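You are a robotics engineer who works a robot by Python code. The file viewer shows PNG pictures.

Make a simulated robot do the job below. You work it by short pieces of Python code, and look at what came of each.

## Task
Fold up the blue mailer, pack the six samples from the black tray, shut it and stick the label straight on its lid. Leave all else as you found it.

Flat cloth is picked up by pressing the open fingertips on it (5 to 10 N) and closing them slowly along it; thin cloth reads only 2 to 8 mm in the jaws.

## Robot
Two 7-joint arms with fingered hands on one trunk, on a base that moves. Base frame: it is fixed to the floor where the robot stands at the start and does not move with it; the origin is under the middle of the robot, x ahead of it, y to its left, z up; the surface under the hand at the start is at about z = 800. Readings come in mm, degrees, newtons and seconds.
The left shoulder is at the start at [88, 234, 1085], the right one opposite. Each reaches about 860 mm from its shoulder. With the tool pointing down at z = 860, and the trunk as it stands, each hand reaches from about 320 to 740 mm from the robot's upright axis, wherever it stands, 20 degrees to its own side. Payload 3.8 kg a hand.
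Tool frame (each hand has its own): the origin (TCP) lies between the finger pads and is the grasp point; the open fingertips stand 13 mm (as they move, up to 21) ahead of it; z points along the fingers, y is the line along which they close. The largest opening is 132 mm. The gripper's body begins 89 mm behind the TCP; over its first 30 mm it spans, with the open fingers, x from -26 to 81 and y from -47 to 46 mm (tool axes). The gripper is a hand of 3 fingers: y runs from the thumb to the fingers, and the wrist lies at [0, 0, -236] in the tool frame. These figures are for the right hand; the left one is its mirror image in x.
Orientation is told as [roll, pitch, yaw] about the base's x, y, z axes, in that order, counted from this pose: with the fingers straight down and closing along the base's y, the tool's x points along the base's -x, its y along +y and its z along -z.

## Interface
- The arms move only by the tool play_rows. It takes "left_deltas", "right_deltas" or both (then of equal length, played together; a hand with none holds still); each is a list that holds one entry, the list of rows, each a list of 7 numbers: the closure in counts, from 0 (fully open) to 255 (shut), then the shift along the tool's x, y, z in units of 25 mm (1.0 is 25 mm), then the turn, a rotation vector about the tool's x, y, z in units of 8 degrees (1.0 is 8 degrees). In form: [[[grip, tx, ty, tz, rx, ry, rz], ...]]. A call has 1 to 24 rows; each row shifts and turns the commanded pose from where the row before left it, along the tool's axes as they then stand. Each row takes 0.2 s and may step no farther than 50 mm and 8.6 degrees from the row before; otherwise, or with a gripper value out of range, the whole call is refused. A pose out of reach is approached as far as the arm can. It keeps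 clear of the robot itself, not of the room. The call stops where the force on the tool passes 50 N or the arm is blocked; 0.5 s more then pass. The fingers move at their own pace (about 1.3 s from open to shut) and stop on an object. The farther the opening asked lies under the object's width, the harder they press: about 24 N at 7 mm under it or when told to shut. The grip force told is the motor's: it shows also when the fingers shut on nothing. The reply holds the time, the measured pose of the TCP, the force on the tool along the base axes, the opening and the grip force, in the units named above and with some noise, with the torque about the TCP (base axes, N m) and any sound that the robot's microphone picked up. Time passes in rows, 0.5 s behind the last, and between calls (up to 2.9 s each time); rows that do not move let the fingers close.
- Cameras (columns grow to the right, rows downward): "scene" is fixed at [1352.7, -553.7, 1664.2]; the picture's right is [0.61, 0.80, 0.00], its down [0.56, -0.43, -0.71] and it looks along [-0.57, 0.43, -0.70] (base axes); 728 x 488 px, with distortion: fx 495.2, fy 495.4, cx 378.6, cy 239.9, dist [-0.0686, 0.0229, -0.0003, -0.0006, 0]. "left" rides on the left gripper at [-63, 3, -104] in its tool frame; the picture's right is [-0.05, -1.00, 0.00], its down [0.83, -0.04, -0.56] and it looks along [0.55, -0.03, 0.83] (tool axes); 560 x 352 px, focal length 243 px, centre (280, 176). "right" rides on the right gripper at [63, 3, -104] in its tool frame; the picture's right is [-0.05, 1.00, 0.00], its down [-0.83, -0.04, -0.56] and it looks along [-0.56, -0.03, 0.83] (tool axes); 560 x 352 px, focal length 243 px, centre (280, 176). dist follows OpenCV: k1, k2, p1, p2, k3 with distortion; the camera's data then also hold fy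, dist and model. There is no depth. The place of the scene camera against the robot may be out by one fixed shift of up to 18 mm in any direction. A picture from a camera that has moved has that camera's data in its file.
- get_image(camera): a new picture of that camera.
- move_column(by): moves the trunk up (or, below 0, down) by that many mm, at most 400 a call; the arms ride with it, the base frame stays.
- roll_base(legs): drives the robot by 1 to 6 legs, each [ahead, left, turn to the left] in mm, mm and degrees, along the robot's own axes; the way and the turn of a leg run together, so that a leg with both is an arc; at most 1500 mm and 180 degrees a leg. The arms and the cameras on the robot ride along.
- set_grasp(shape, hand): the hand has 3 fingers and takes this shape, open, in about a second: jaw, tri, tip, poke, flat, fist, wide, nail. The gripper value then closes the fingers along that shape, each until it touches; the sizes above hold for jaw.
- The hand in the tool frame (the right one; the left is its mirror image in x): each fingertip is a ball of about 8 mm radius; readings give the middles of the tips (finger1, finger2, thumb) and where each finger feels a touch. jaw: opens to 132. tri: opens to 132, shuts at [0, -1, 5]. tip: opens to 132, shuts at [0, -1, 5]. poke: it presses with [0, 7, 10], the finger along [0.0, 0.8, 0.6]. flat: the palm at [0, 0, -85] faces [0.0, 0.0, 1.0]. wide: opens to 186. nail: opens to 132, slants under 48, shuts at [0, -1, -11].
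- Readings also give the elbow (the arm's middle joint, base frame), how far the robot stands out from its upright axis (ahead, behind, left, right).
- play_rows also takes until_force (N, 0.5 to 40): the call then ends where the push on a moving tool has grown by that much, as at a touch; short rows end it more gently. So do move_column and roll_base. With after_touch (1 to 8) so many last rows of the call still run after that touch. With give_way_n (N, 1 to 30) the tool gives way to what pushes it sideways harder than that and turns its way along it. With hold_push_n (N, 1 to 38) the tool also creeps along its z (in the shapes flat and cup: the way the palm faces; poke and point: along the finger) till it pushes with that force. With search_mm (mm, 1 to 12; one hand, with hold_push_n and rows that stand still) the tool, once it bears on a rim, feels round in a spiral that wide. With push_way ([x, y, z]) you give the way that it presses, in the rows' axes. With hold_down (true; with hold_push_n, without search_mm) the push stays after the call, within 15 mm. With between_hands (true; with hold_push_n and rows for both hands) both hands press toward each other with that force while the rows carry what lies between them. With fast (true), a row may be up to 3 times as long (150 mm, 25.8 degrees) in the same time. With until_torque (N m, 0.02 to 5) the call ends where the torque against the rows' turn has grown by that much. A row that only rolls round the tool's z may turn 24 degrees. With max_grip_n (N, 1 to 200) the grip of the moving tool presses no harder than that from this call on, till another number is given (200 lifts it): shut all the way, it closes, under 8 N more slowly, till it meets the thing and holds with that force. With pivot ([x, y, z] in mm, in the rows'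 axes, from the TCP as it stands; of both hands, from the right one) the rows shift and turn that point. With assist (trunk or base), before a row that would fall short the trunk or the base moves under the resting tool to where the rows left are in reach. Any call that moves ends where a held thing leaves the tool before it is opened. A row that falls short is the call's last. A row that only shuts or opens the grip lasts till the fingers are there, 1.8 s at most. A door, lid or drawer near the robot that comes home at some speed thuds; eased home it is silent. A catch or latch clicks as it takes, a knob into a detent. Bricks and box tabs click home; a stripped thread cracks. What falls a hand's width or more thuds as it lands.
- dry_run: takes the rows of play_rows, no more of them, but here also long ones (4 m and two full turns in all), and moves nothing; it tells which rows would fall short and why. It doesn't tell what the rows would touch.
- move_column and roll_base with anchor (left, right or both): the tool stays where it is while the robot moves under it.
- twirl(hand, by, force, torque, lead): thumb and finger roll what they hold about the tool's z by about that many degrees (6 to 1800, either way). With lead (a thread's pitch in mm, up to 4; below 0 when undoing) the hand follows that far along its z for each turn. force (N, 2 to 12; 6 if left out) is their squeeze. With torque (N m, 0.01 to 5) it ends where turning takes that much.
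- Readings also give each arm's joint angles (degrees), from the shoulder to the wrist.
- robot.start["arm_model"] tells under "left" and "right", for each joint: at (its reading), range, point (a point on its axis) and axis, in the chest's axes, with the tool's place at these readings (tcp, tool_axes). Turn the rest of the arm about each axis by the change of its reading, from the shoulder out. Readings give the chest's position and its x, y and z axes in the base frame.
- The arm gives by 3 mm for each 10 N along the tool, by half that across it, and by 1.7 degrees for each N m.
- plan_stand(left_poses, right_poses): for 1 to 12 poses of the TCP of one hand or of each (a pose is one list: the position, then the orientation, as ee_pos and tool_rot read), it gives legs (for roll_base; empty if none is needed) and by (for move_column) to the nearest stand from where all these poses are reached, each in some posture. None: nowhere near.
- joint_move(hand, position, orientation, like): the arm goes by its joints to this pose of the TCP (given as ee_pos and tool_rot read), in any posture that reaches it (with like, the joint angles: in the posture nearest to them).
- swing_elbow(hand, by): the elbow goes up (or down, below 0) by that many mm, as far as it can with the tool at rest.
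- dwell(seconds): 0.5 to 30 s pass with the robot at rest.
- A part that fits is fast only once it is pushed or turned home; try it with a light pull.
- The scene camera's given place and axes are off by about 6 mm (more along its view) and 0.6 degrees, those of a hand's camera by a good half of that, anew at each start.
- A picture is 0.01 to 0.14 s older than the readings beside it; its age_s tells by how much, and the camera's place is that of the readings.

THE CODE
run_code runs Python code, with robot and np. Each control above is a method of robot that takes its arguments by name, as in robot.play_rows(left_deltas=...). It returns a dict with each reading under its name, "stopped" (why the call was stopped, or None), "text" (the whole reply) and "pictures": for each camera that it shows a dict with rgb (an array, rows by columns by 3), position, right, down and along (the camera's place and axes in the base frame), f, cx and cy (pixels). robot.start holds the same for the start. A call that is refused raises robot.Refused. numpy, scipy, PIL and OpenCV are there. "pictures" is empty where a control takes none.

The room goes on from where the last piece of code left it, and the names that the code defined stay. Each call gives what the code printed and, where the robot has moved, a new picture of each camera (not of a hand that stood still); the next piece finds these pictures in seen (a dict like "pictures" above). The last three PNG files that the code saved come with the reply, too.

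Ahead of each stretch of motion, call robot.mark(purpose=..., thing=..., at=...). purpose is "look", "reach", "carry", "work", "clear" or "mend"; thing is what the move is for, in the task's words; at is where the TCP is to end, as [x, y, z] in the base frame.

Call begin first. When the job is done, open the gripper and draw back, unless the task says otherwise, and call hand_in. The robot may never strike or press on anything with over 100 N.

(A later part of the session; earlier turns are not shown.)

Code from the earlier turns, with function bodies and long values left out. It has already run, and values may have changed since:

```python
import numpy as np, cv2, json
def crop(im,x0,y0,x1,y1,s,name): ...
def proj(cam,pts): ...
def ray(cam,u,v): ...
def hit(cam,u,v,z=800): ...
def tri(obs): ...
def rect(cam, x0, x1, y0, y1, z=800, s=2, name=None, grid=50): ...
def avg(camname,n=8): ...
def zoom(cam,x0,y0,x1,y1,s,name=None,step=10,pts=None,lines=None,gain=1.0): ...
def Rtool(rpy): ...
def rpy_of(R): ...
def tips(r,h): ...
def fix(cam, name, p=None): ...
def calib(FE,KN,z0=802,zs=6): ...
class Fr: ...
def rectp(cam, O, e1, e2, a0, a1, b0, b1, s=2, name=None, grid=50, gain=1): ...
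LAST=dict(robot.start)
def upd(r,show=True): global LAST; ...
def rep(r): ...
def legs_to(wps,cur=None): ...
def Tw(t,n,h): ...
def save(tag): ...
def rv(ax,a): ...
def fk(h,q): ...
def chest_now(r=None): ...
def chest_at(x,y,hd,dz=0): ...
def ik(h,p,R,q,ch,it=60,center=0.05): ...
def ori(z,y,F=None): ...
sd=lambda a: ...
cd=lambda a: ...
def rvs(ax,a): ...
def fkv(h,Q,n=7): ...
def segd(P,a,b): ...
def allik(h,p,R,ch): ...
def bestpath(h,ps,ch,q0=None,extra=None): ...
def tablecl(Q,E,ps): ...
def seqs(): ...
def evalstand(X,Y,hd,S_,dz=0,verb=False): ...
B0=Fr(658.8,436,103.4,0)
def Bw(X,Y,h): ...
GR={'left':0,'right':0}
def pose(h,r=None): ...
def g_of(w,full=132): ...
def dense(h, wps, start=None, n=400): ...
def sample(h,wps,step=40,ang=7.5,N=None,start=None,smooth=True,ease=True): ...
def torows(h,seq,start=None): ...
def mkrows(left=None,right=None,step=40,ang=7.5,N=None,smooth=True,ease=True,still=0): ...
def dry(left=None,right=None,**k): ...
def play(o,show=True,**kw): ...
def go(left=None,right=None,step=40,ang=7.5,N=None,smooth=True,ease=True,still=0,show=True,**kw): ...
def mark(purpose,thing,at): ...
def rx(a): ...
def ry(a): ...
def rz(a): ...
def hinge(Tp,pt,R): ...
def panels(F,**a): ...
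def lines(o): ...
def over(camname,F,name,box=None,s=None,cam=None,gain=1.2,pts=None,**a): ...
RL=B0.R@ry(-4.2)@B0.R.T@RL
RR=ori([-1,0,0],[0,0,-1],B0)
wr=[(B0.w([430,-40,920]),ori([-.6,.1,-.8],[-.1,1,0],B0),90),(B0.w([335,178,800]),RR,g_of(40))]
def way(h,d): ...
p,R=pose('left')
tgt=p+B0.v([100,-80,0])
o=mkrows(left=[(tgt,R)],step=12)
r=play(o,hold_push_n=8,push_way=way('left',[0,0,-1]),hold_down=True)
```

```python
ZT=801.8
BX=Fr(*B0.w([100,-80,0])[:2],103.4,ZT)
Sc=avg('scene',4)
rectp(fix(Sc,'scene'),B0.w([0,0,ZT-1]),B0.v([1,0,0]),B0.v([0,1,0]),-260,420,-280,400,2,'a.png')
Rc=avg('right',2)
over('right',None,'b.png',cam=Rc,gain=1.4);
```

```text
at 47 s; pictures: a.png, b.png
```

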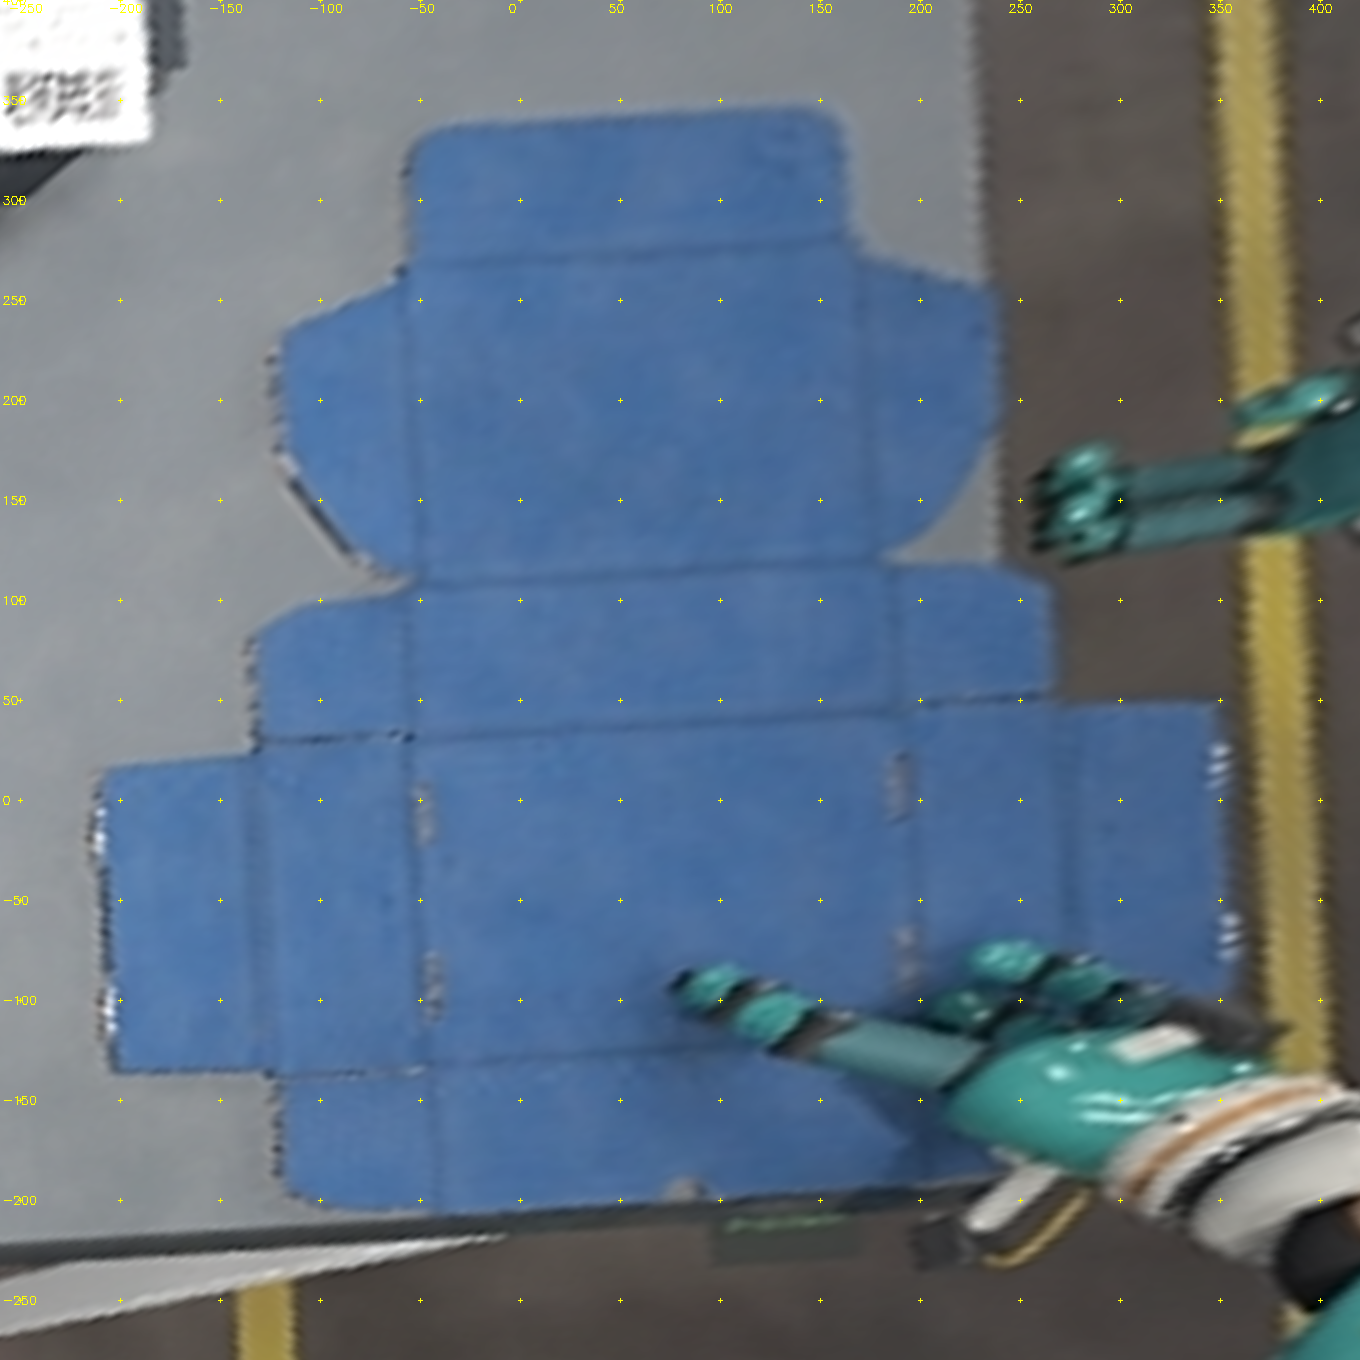

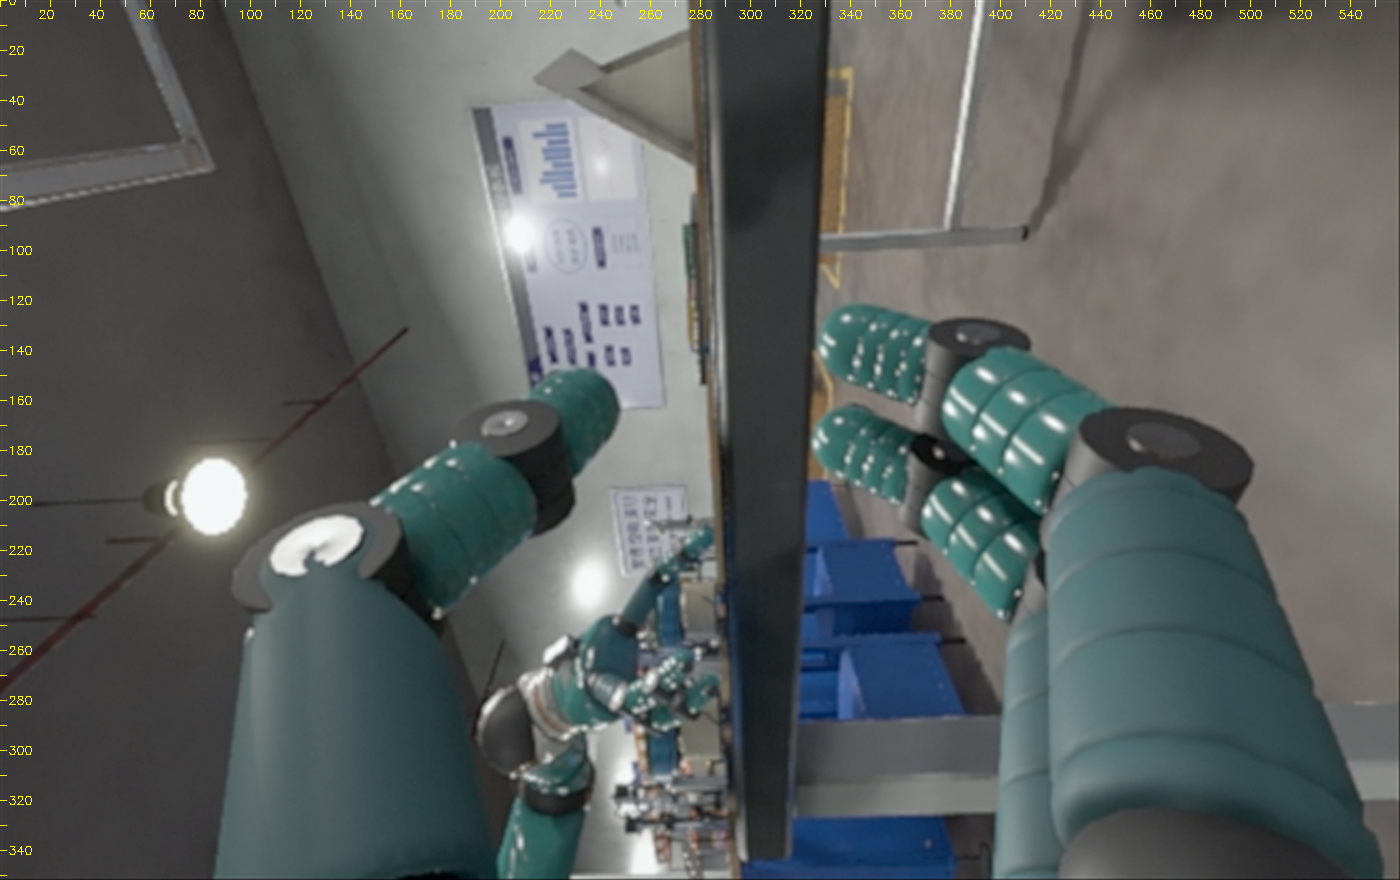

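```python
def BF(X,Y,th,z=None): return Fr(*B0.w([X,Y,0])[:2],B0.th+th,ZT-1 if z is None else z)
BX=BF(73,-43.5,3.0)
RR=ori([-1,0,0],[0,0,-1],BX)
pl,Rl=pose('left')
tp=BX.w([262,45,-2])
mark('mend','blue mailer: pinch its side wall to draw it farther',tp)
go(left=[(pl+[0,0,8],Rl,g_of(100))],right=[(tp,RR,g_of(40))],step=30)
Rc=seen['right'] if False else None
r=play({'right':[[255,0,0,0,0,0,0]]},max_grip_n=14)
```

```text
L: B[ 143.  -101.3  821.3] rot[5.9, 44.8, 17.4] F_B[-0.3 -0.3  1.2] T[0.05, 0.0, 0.0] w98.4 f0.1
R: B[330.9  42.4 801.1] rot[-89.9, -0.2, 15.4] F_B[ 0.2  0.8 -0.5] T[0.01, 0.01, 0.02] w39.7 f0.1
t 49.2 stopped stopped in row 7 (left hand): the held thing left the tool; the commanded pose is now the measured one ["left joints allow a turn about the tool's z of: [250.0, -310.0]", "right joints allow a turn about the tool's z of: [100.0, -270.0]", 'stopped in row 7 (left hand): the held thing left the tool; the commanded pose is now the measured one']
L: B[ 143.2 -101.3  821.2] rot[5.9, 44.8, 17.4] F_B[-0.3 -0.   0.5] T[0.0, -0.01, 0.0] w98.9 f0.0
R: B[331.1  42.4 800.8] rot[-89.9, -0.2, 15.4] F_B[0.2 0.4 1.2] T[-0.03, 0.03, -0.03] w0.3 f10.1
t 51.3 stopped None ['left_mean force: [-0.05, 0.22, 0.1]', 'right_mean force: [0.02, 0.05, 0.26]', 'right_touch: [[6.6, 1.8, 5.3], [-11.6, 1.8, 5.3], [1.0, -1.3, 5.1]]', "right joints allow a turn about the tool's z of: [100.0, -270.0]"]
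at 51 s; pictures: scene, right, left
```

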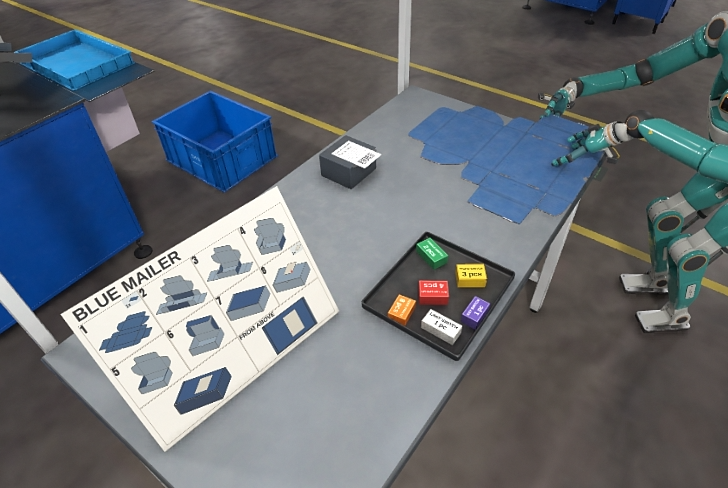

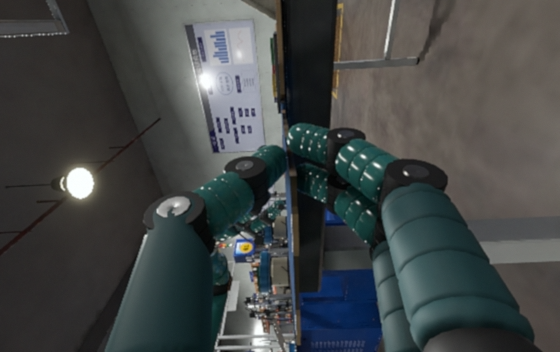

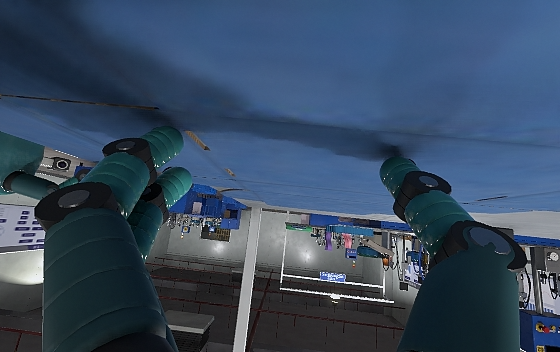

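```python
pl,Rl=pose('left')
GR['right']=g_of(10)
r=go(left=[(pl+[0,0,6],Rl)],right=[(BX.w([262,45,-1]),RR,g_of(10))],step=10,ease=False,show=False)
assert not r['stopped'],r['stopped']
r=play({'right':[[255,0,0,0,0,0,0]]},max_grip_n=24)
assert not r['stopped']
p,R=pose('right');tp=p+BX.v([38,-38,0])
mark('carry','blue mailer: draw it over the table corner',tp)
r=go(right=[(tp,R)],step=10)
Sc=avg('scene',4)
rectp(fix(Sc,'scene'),BX.w([0,0,0]),BX.v([1,0,0]),BX.v([0,1,0]),-300,380,-280,400,2,'a.png');
```

```text
L: B[ 142.4 -100.8  827.1] rot[5.9, 44.8, 17.4] F_B[-0.4  0.6  0.4] T[-0.01, 0.03, -0.03] w98.9 f0.1
R: B[332.4  15.  799.2] rot[-90.0, -0.3, 16.3] F_B[ 0.  -0.3 -0.3] T[-0.01, 0.02, 0.0] w0.0 f23.8
t 53.3 stopped None ['left_mean force: [-0.06, 0.15, -0.07]', 'right_mean force: [0.1, -0.05, -0.4]', 'right_touch: [[10.4, 1.1, 5.3], [-11.6, 1.0, 4.9], [-1.0, -2.6, 3.6]]', "right joints allow a turn about the tool's z of: [100.0, -270.0]"]
L: B[ 142.5 -100.7  827.1] rot[5.9, 44.8, 17.4] F_B[-0.   0.3  0.4] T[0.01, 0.0, -0.03] w98.9 f0.0
R: B[371.3 -20.7 798.6] rot[-89.8, -0.2, 16.2] F_B[ 0.1  0.7 -0.2] T[0.03, 0.02, -0.04] w0.0 f24.0
t 55.0 stopped None ['right_touch: [[11.5, 1.0, 4.0], [-12.6, 2.0, 4.8], [0.2, -1.2, 3.0]]', "right joints allow a turn about the tool's z of: [100.0, -280.0]"]
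at 55 s; pictures: scene, right, left, a.png
```

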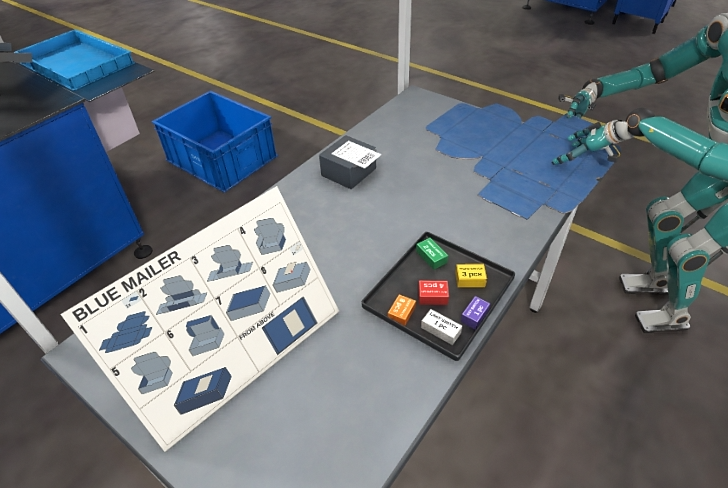

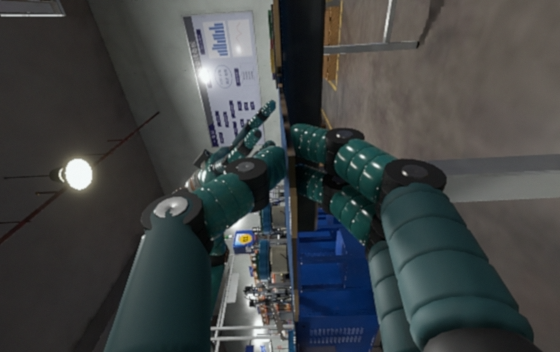

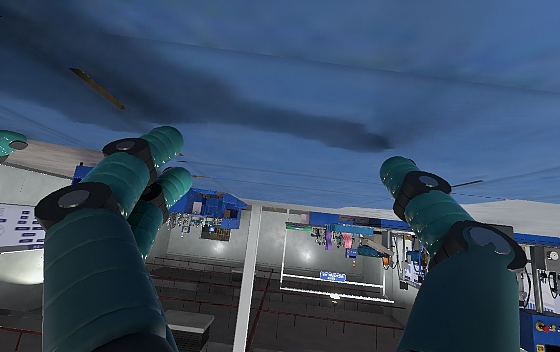

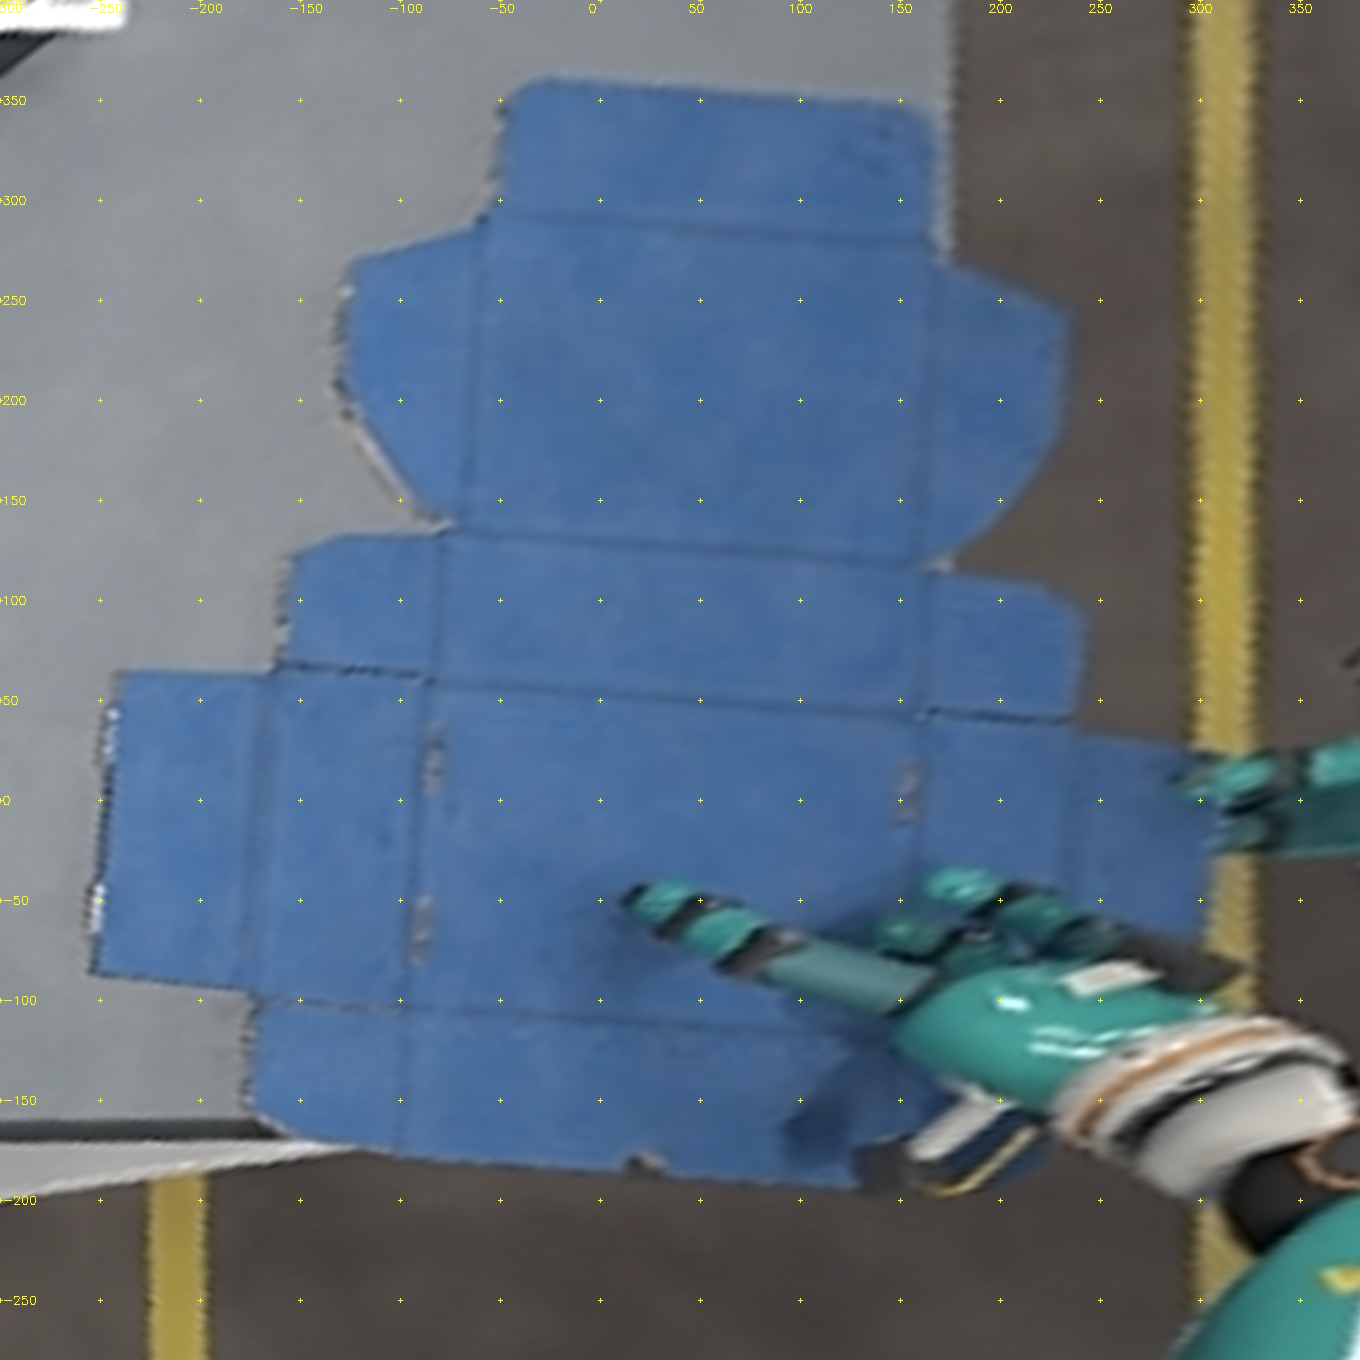

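```python
TA=BF(73,-43.5,3.0)
def TF(X,Y,th,z=None): return Fr(*TA.w([X,Y,0])[:2],TA.th+th,TA.o[2] if z is None else z)
BX=TF(31.5,-30.5,-4.3,801.3)
B=BX
print(BX.l(TA.w([177,230,0])),BX.l(tips(LAST,'left')))
RL=ori([0,cd(45),-sd(45)],[1,0,0],BX); RL=BX.R@ry(-4.0)@BX.R.T@RL
mark('reach','blue mailer: hold its base down',BX.w([36,-18,18]))
r=go(left=[(BX.w([36,-18,20]),RL)],step=8,ease=False,show=False)
r=play({'left':[[GR['left'],0,0,0,0,0,0]]*5},hold_push_n=14,push_way=way('left',[0,0,-1]),hold_down=True)
def lidpose(t,X=150,rad=178): return (BX.w([X,81+rad*cd(t),rad*sd(t)-1]),ori([-1,0,0],[0,sd(t),-cd(t)],BX))
print(bestpath('right',[lidpose(t) for t in range(0,141,10)],chest_now(),np.radians(LAST['right_joint angles']))[0])
mark('reach',"blue mailer: lid's side flap",lidpose(0)[0])
r=play({'right':[[g_of(30),0,0,0,0,0,0]]},show=False)
r=go(right=[(BX.w([225,150,-2]),lidpose(0)[1],g_of(30)),lidpose(0)+(g_of(26),)],step=32)
dry(right=[lidpose(t) for t in range(10,141,10)])
over('scene',BX,'a.png',(400,80,660,240))
```

```text
[125.6 270.7  -0.5] [[ 95.4 -31.5  18.5]
 [ 93.9 -14.   35.4]
 [-22.2 -25.2  19. ]]
L: B[ 36.5 -18.7  19.5] rot[5.2, 45.5, 16.2] F_B[-0.3 -4.  14.6] T[-0.13, -0.05, 0.07] w99.9 f0.0
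R: B[264.2  57.5  -2.2] rot[-89.8, -0.1, 16.2] F_B[-2.1  2.4 -0.1] T[0.03, 0.03, -0.04] w0.0 f23.9
t 57.2 stopped None ['left_mean force: [2.69, 1.02, 11.36]', 'left_still pressing with: 14', 'left_touch: [[-16.1, 61.6, 14.4], -, [-4.3, -65.0, 12.1]]', 'right_mean force: [-1.24, -1.37, -0.15]', 'right_touch: [[11.4, 2.6, 3.8], [-12.0, 2.2, 5.1], [0.2, -0.5, 3.1]]', "left joints allow a turn about the tool's z of: [250.0, -310.0]"]
-99.0
L: B[ 36.8 -18.5  19.4] rot[5.3, 45.4, 16.1] F_B[-0.9 -2.1 12.5] T[0.08, -0.04, 0.05] w99.7 f0.1
R: B[151.  258.5   0.6] rot[-90.0, 0.0, 12.5] F_B[ 6.5 -1.7  0. ] T[0.14, 0.01, 0.11] w25.4 f0.0
t 61.7 stopped None ['left_still pressing with: 14', 'left_touch: [[-16.2, 61.9, 12.8], -, [-5.4, -65.6, 13.2]]', 'right_touch: [-, [-15.9, 17.0, 12.9], -]', "right joints allow a turn about the tool's z of: [100.0, -250.0]"]
21 rows: every row is in reach
right fingertips at the last pose, as now bent (base frame): [[726.0, 704.0, 937.0], [708.0, 702.0, 920.0], [743.0, 710.0, 896.0]]
at 62 s; pictures: scene, right, left, a.png
```

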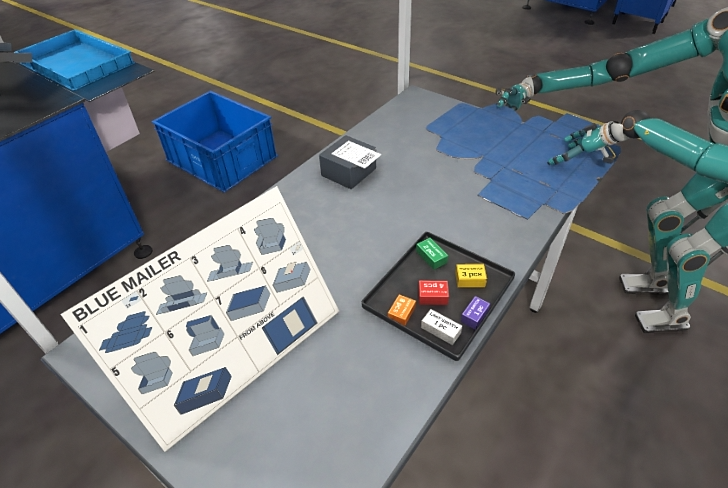

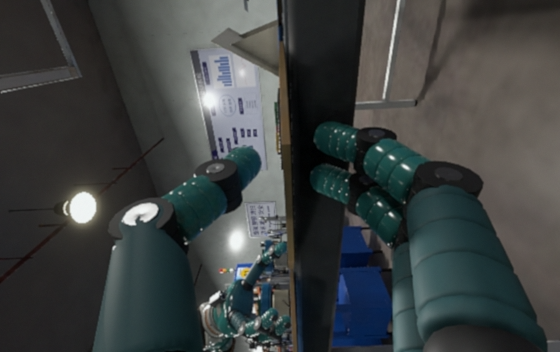

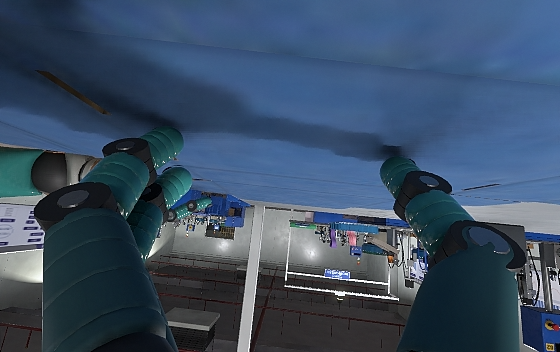

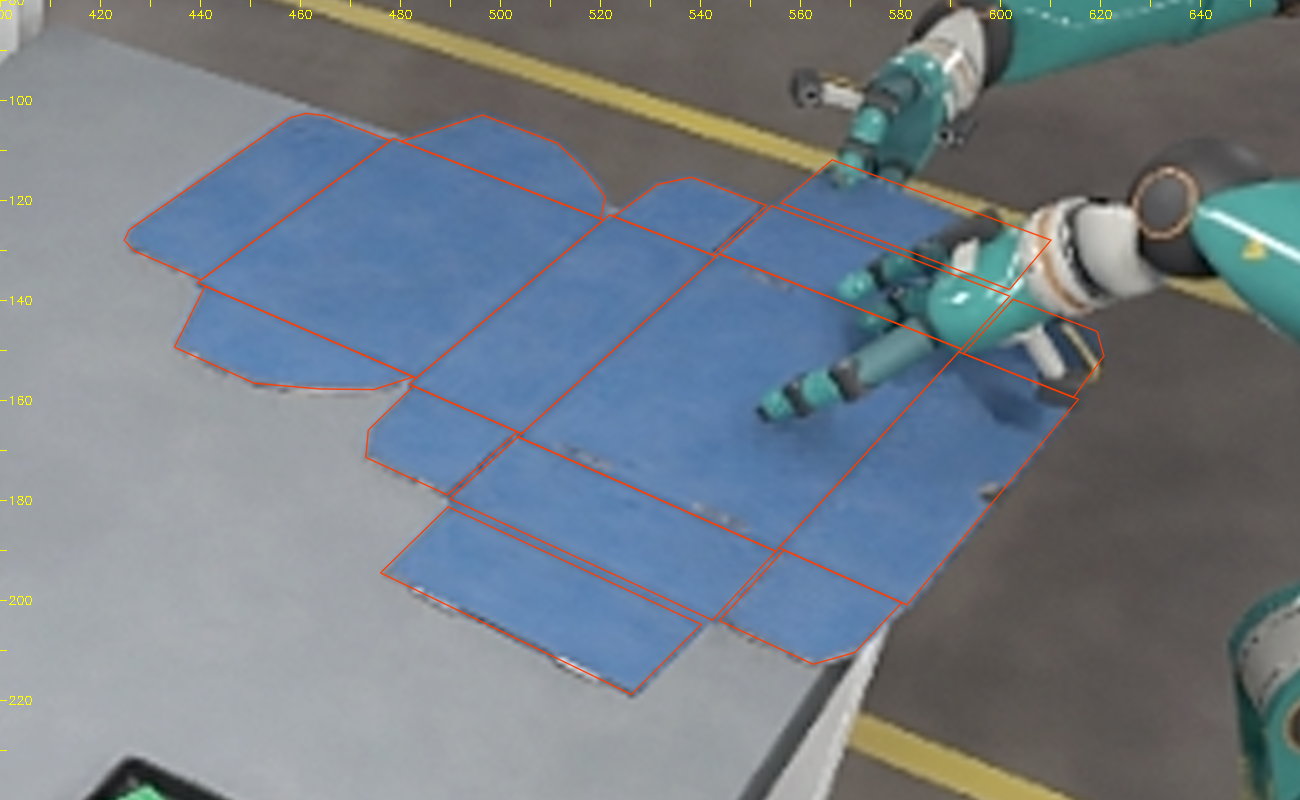

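```python
def snap(*names):
    return {n:robot.get_image(camera=n)['pictures'][n] for n in names}
mark('work','blue mailer: fold the back wall up',lidpose(110)[0])
w=[lidpose(1,156),lidpose(8,156),lidpose(16,154)]+[lidpose(t,148) for t in range(26,67,10)]
r=go(right=w,step=16,ang=5,still=5,ease=False)
c=r['pictures']
over('scene',BX,'a.png',(400,0,660,240),cam=c['scene'],back=62)
```

```text
L: B[ 36.4 -16.2  18.5] rot[5.4, 45.5, 16.0] F_B[-1.  -3.4 12.6] T[0.05, 0.02, 0.07] w99.4 f0.1
R: B[144.2 153.2 160.8] rot[-90.6, 66.2, 11.3] F_B[1.6 2.  0.2] T[0.0, 0.0, -0.02] w25.5 f0.1
t 65.8 stopped None ['left_mean force: [2.73, 0.4, 13.17]', 'left_still pressing with: 14', 'left_touch: [[-16.9, 62.1, 12.9], -, [-5.0, -65.2, 12.5]]', 'right_mean force: [-1.81, 0.21, 0.15]', 'right_touch: [[12.5, 14.0, 6.0], [-11.1, 14.2, 5.4], -]', "right joints allow a turn about the tool's z of: [150.0, -240.0]"]
Traceback (most recent call last):
  File "code25", line 8, in <module>
    over('scene',BX,'a.png',(400,0,660,240),cam=c['scene'],back=62)
                                                ~^^^^^^^^^
KeyError: 'scene'
at 66 s; pictures: scene, right
```

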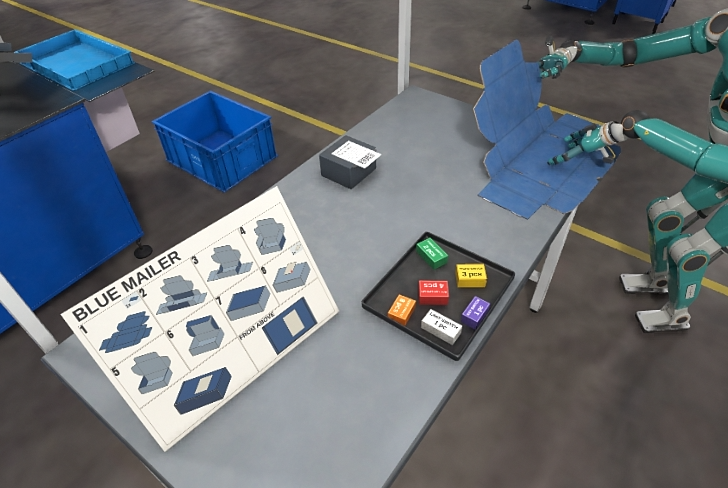

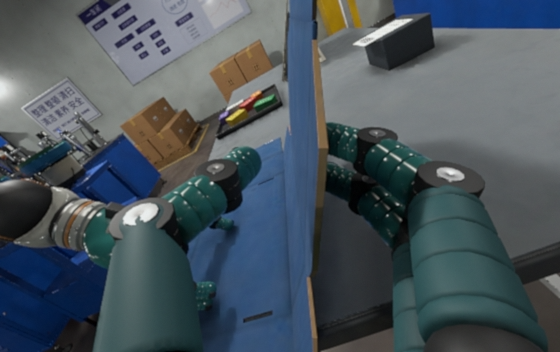

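```python
def ov(camname,F,name,box=None,s=None,n=1,**a):
    cam=avg(camname,n); over(camname,F,name,box,s,cam=cam,**a); return cam
ov('scene',BX,'a.png',(420,20,660,240),back=62)
ov('left',BX,'b.png',back=62)
ov('right',BX,'c.png',back=62);
```

```text
at 66 s; pictures: a.png, b.png, c.png
```

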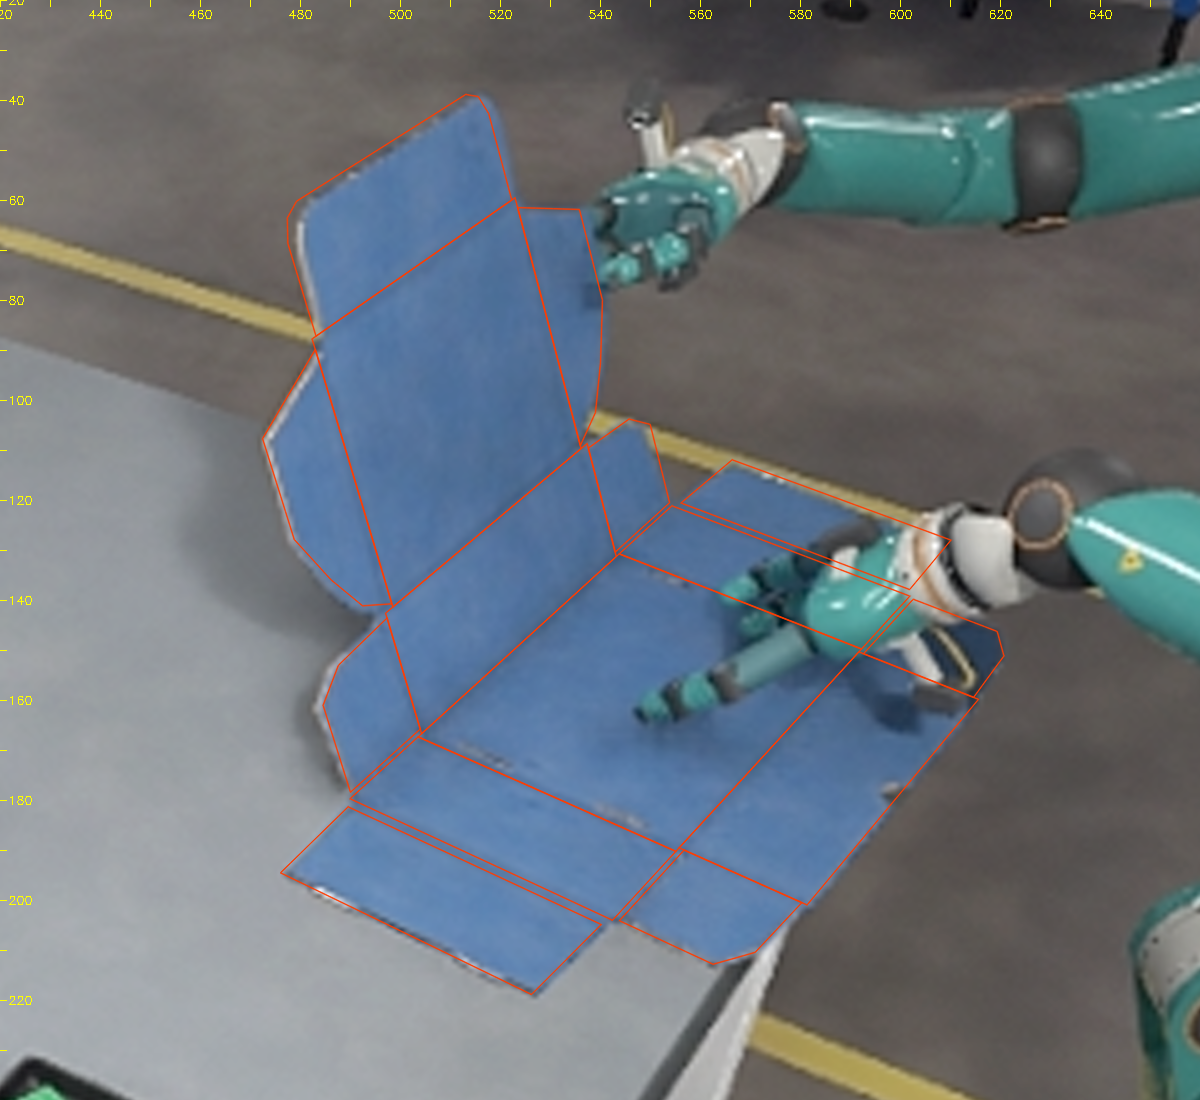

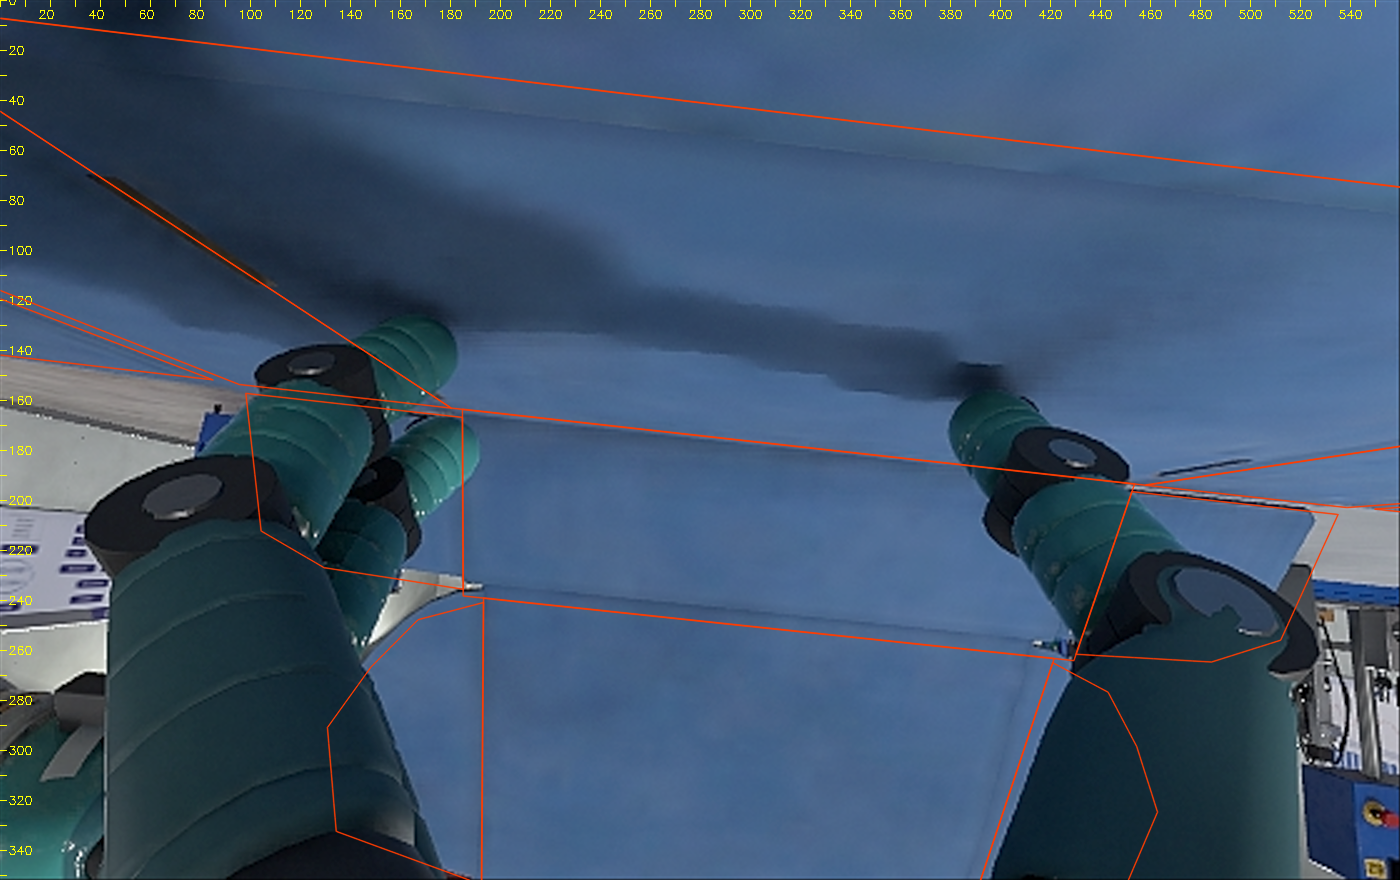

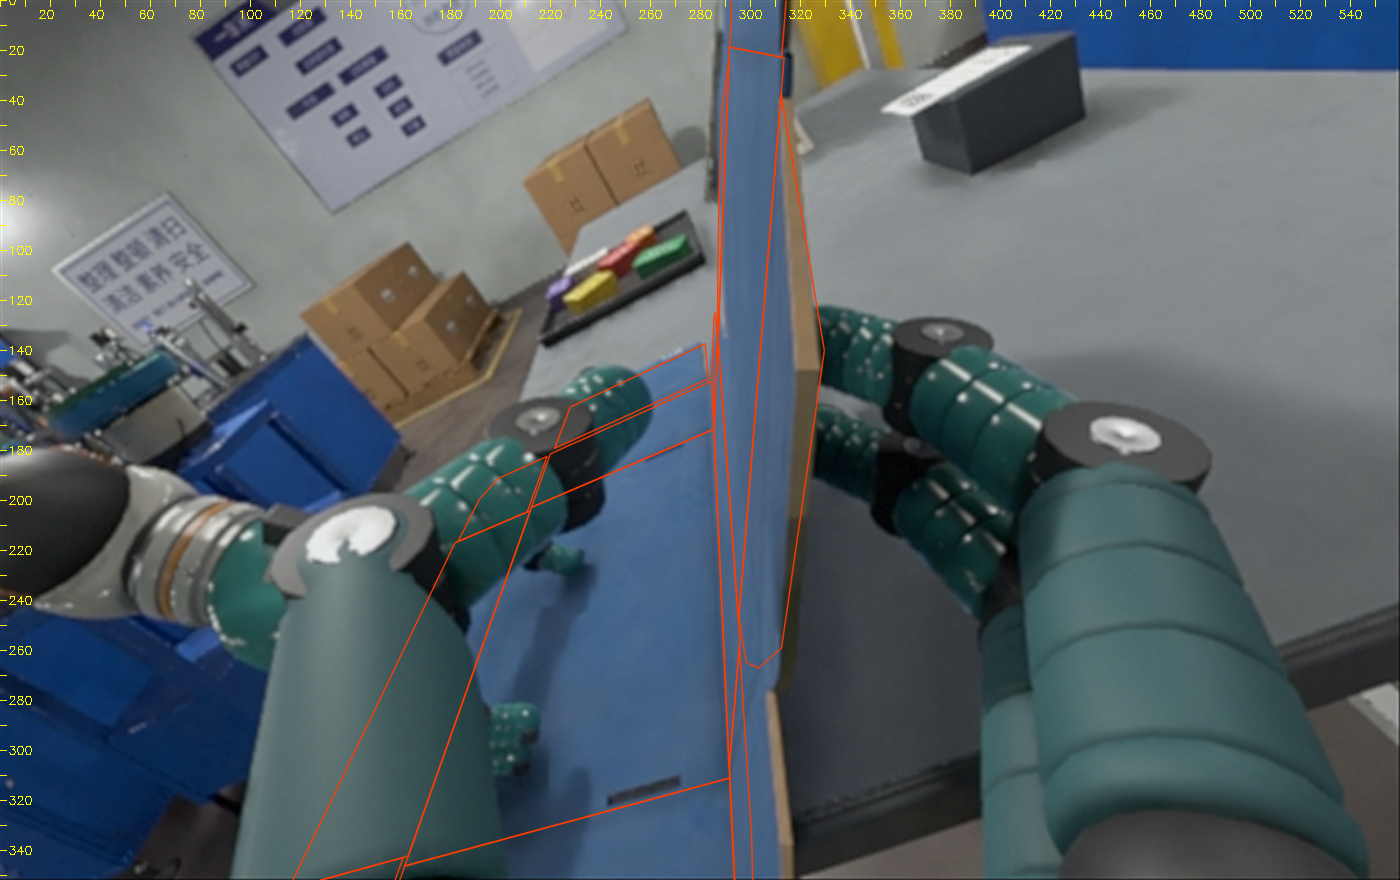

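```python
w=[lidpose(t,146) for t in (75,84,93,101)]
r=go(right=w,step=16,ang=5,still=4,ease=False)
c1=ov('scene',BX,'a.png',(460,20,660,240),back=97)
r=go(right=[lidpose(92,146)+(g_of(100),)],N=4,still=4,ease=False)
c2=ov('scene',BX,'b.png',(460,20,660,240),back=85)
```

```text
L: B[ 36.3 -16.2  18.5] rot[5.2, 45.5, 16.0] F_B[ 0.7 -2.4 12.2] T[0.01, -0.01, 0.12] w98.7 f0.1
R: B[147.1  46.5 173.2] rot[90.8, 79.3, -167.1] F_B[-0.   1.3  0. ] T[0.02, 0.01, 0.0] w25.4 f0.0
t 68.7 stopped None ['left_mean force: [2.08, 0.38, 12.64]', 'left_still pressing with: 14', 'left_touch: [[-16.1, 62.8, 12.7], -, [-4.7, -65.2, 13.4]]', 'right_mean force: [-1.5, -0.24, -0.07]', 'right_touch: [[11.3, 13.1, 6.2], [-10.6, 14.3, 5.2], -]', "right joints allow a turn about the tool's z of: [150.0, -360.0]"]
L: B[ 36.2 -16.4  18.8] rot[5.3, 45.6, 16.1] F_B[-0.3 -3.5 14.1] T[0.08, -0.04, 0.09] w99.9 f0.1
R: B[146.4  74.9 176.1] rot[86.6, 87.7, -171.3] F_B[ 0.2  1.4 -0.4] T[0.0, -0.02, -0.03] w104.1 f0.1
t 70.8 stopped None ['left_mean force: [2.37, 0.92, 14.21]', 'left_still pressing with: 14', 'left_touch: [[-15.7, 61.6, 13.8], -, [-4.6, -65.3, 14.0]]', 'right_mean force: [-0.69, -0.1, -0.39]', 'right_touch: [[12.2, 54.0, 6.4], -, -]', "right joints allow a turn about the tool's z of: [150.0, -360.0]"]
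at 71 s; pictures: scene, right, a.png, b.png
```

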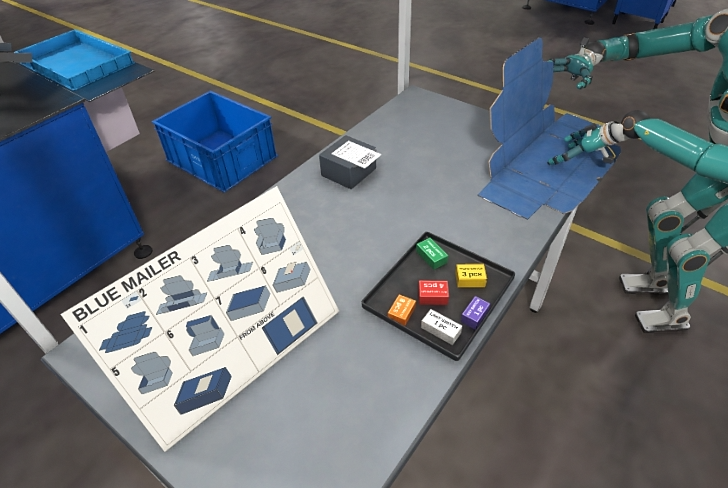

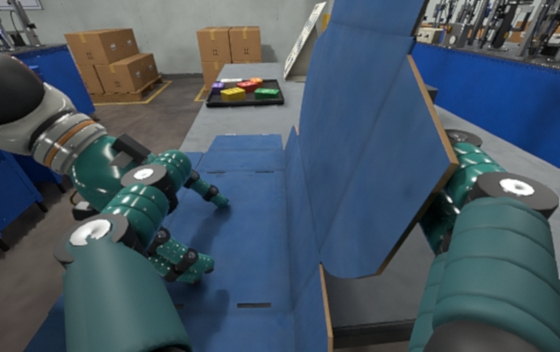

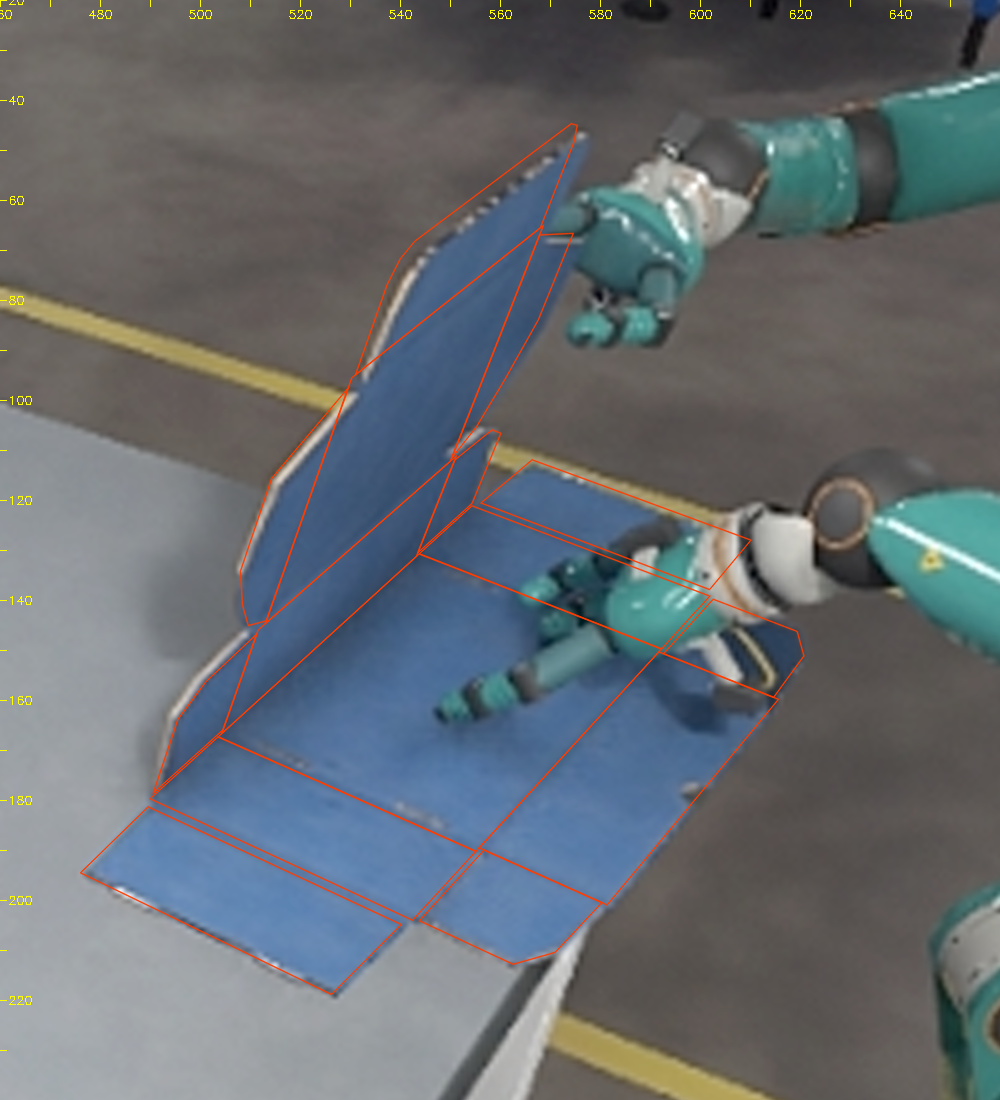

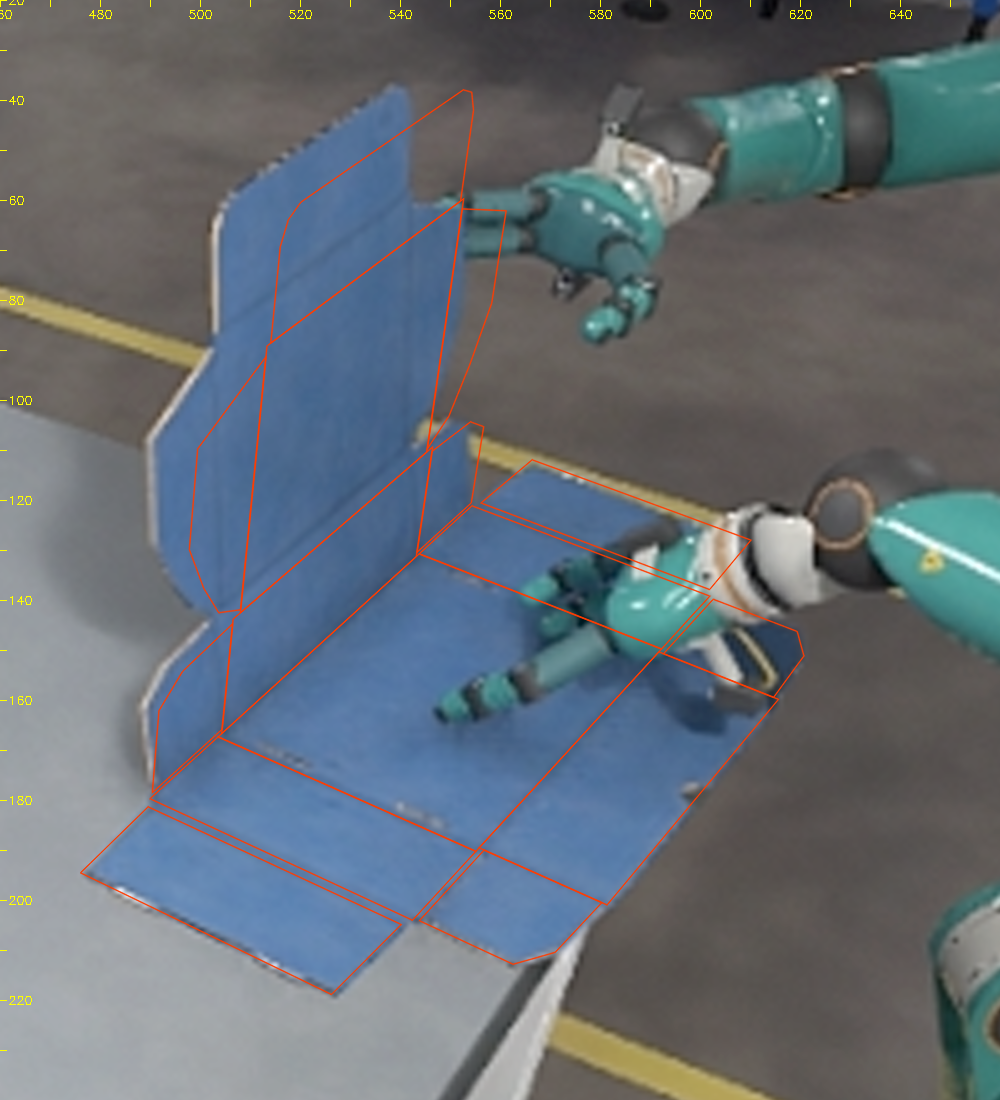

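```python
w=[lidpose(100,146)+(g_of(40),),lidpose(110,146)+(g_of(26),)]+[lidpose(t,146) for t in (118,125,132)]
r=go(right=w,step=16,ang=5,still=5,ease=False)
c1=ov('scene',BX,'a.png',(460,20,660,240),back=127)
if not r['stopped']:
    r=go(right=[lidpose(t,146) for t in (122,112)]+[lidpose(100,146)+(g_of(50),),lidpose(90,146)+(g_of(70),)],step=16,ang=5,still=5,ease=False)
    c2=ov('scene',BX,'b.png',(460,20,660,240),back=88)
```

```text
L: B[ 36.7 -16.4  18.7] rot[5.5, 45.6, 16.2] F_B[ 0.5 -1.9 14.2] T[0.1, 0.04, -0.04] w99.5 f0.2
R: B[147.7 -37.7 132.4] rot[89.7, 48.2, -168.3] F_B[0.2 0.8 0.9] T[-0.06, 0.01, -0.02] w26.7 f0.0
t 74.1 stopped None ['left_mean force: [1.76, 0.49, 14.72]', 'left_still pressing with: 14', 'left_touch: [[-15.7, 62.0, 14.0], -, [-5.1, -66.1, 13.0]]', 'right_mean force: [-0.46, -0.1, 0.62]', 'right_touch: [[12.1, 15.7, 6.4], [-10.8, 14.2, 6.4], -]', "right joints allow a turn about the tool's z of: [170.0, -360.0]"]
L: B[ 36.7 -16.1  18.5] rot[5.2, 45.5, 16.1] F_B[ 1.5 -1.6 13.9] T[0.02, 0.02, 0.11] w98.8 f0.1
R: B[144.1  80.6 176.2] rot[101.2, 89.8, -156.6] F_B[ 0.3  0.  -0.5] T[-0.05, -0.02, 0.03] w70.7 f0.0
t 77.4 stopped None ['left_mean force: [1.65, 1.32, 14.18]', 'left_still pressing with: 14', 'left_touch: [[-15.8, 61.7, 12.9], -, [-5.2, -65.7, 12.8]]', 'right_mean force: [-0.34, 0.0, 0.25]', "right joints allow a turn about the tool's z of: [150.0, -360.0]"]
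at 77 s; pictures: scene, right, a.png, b.png
```

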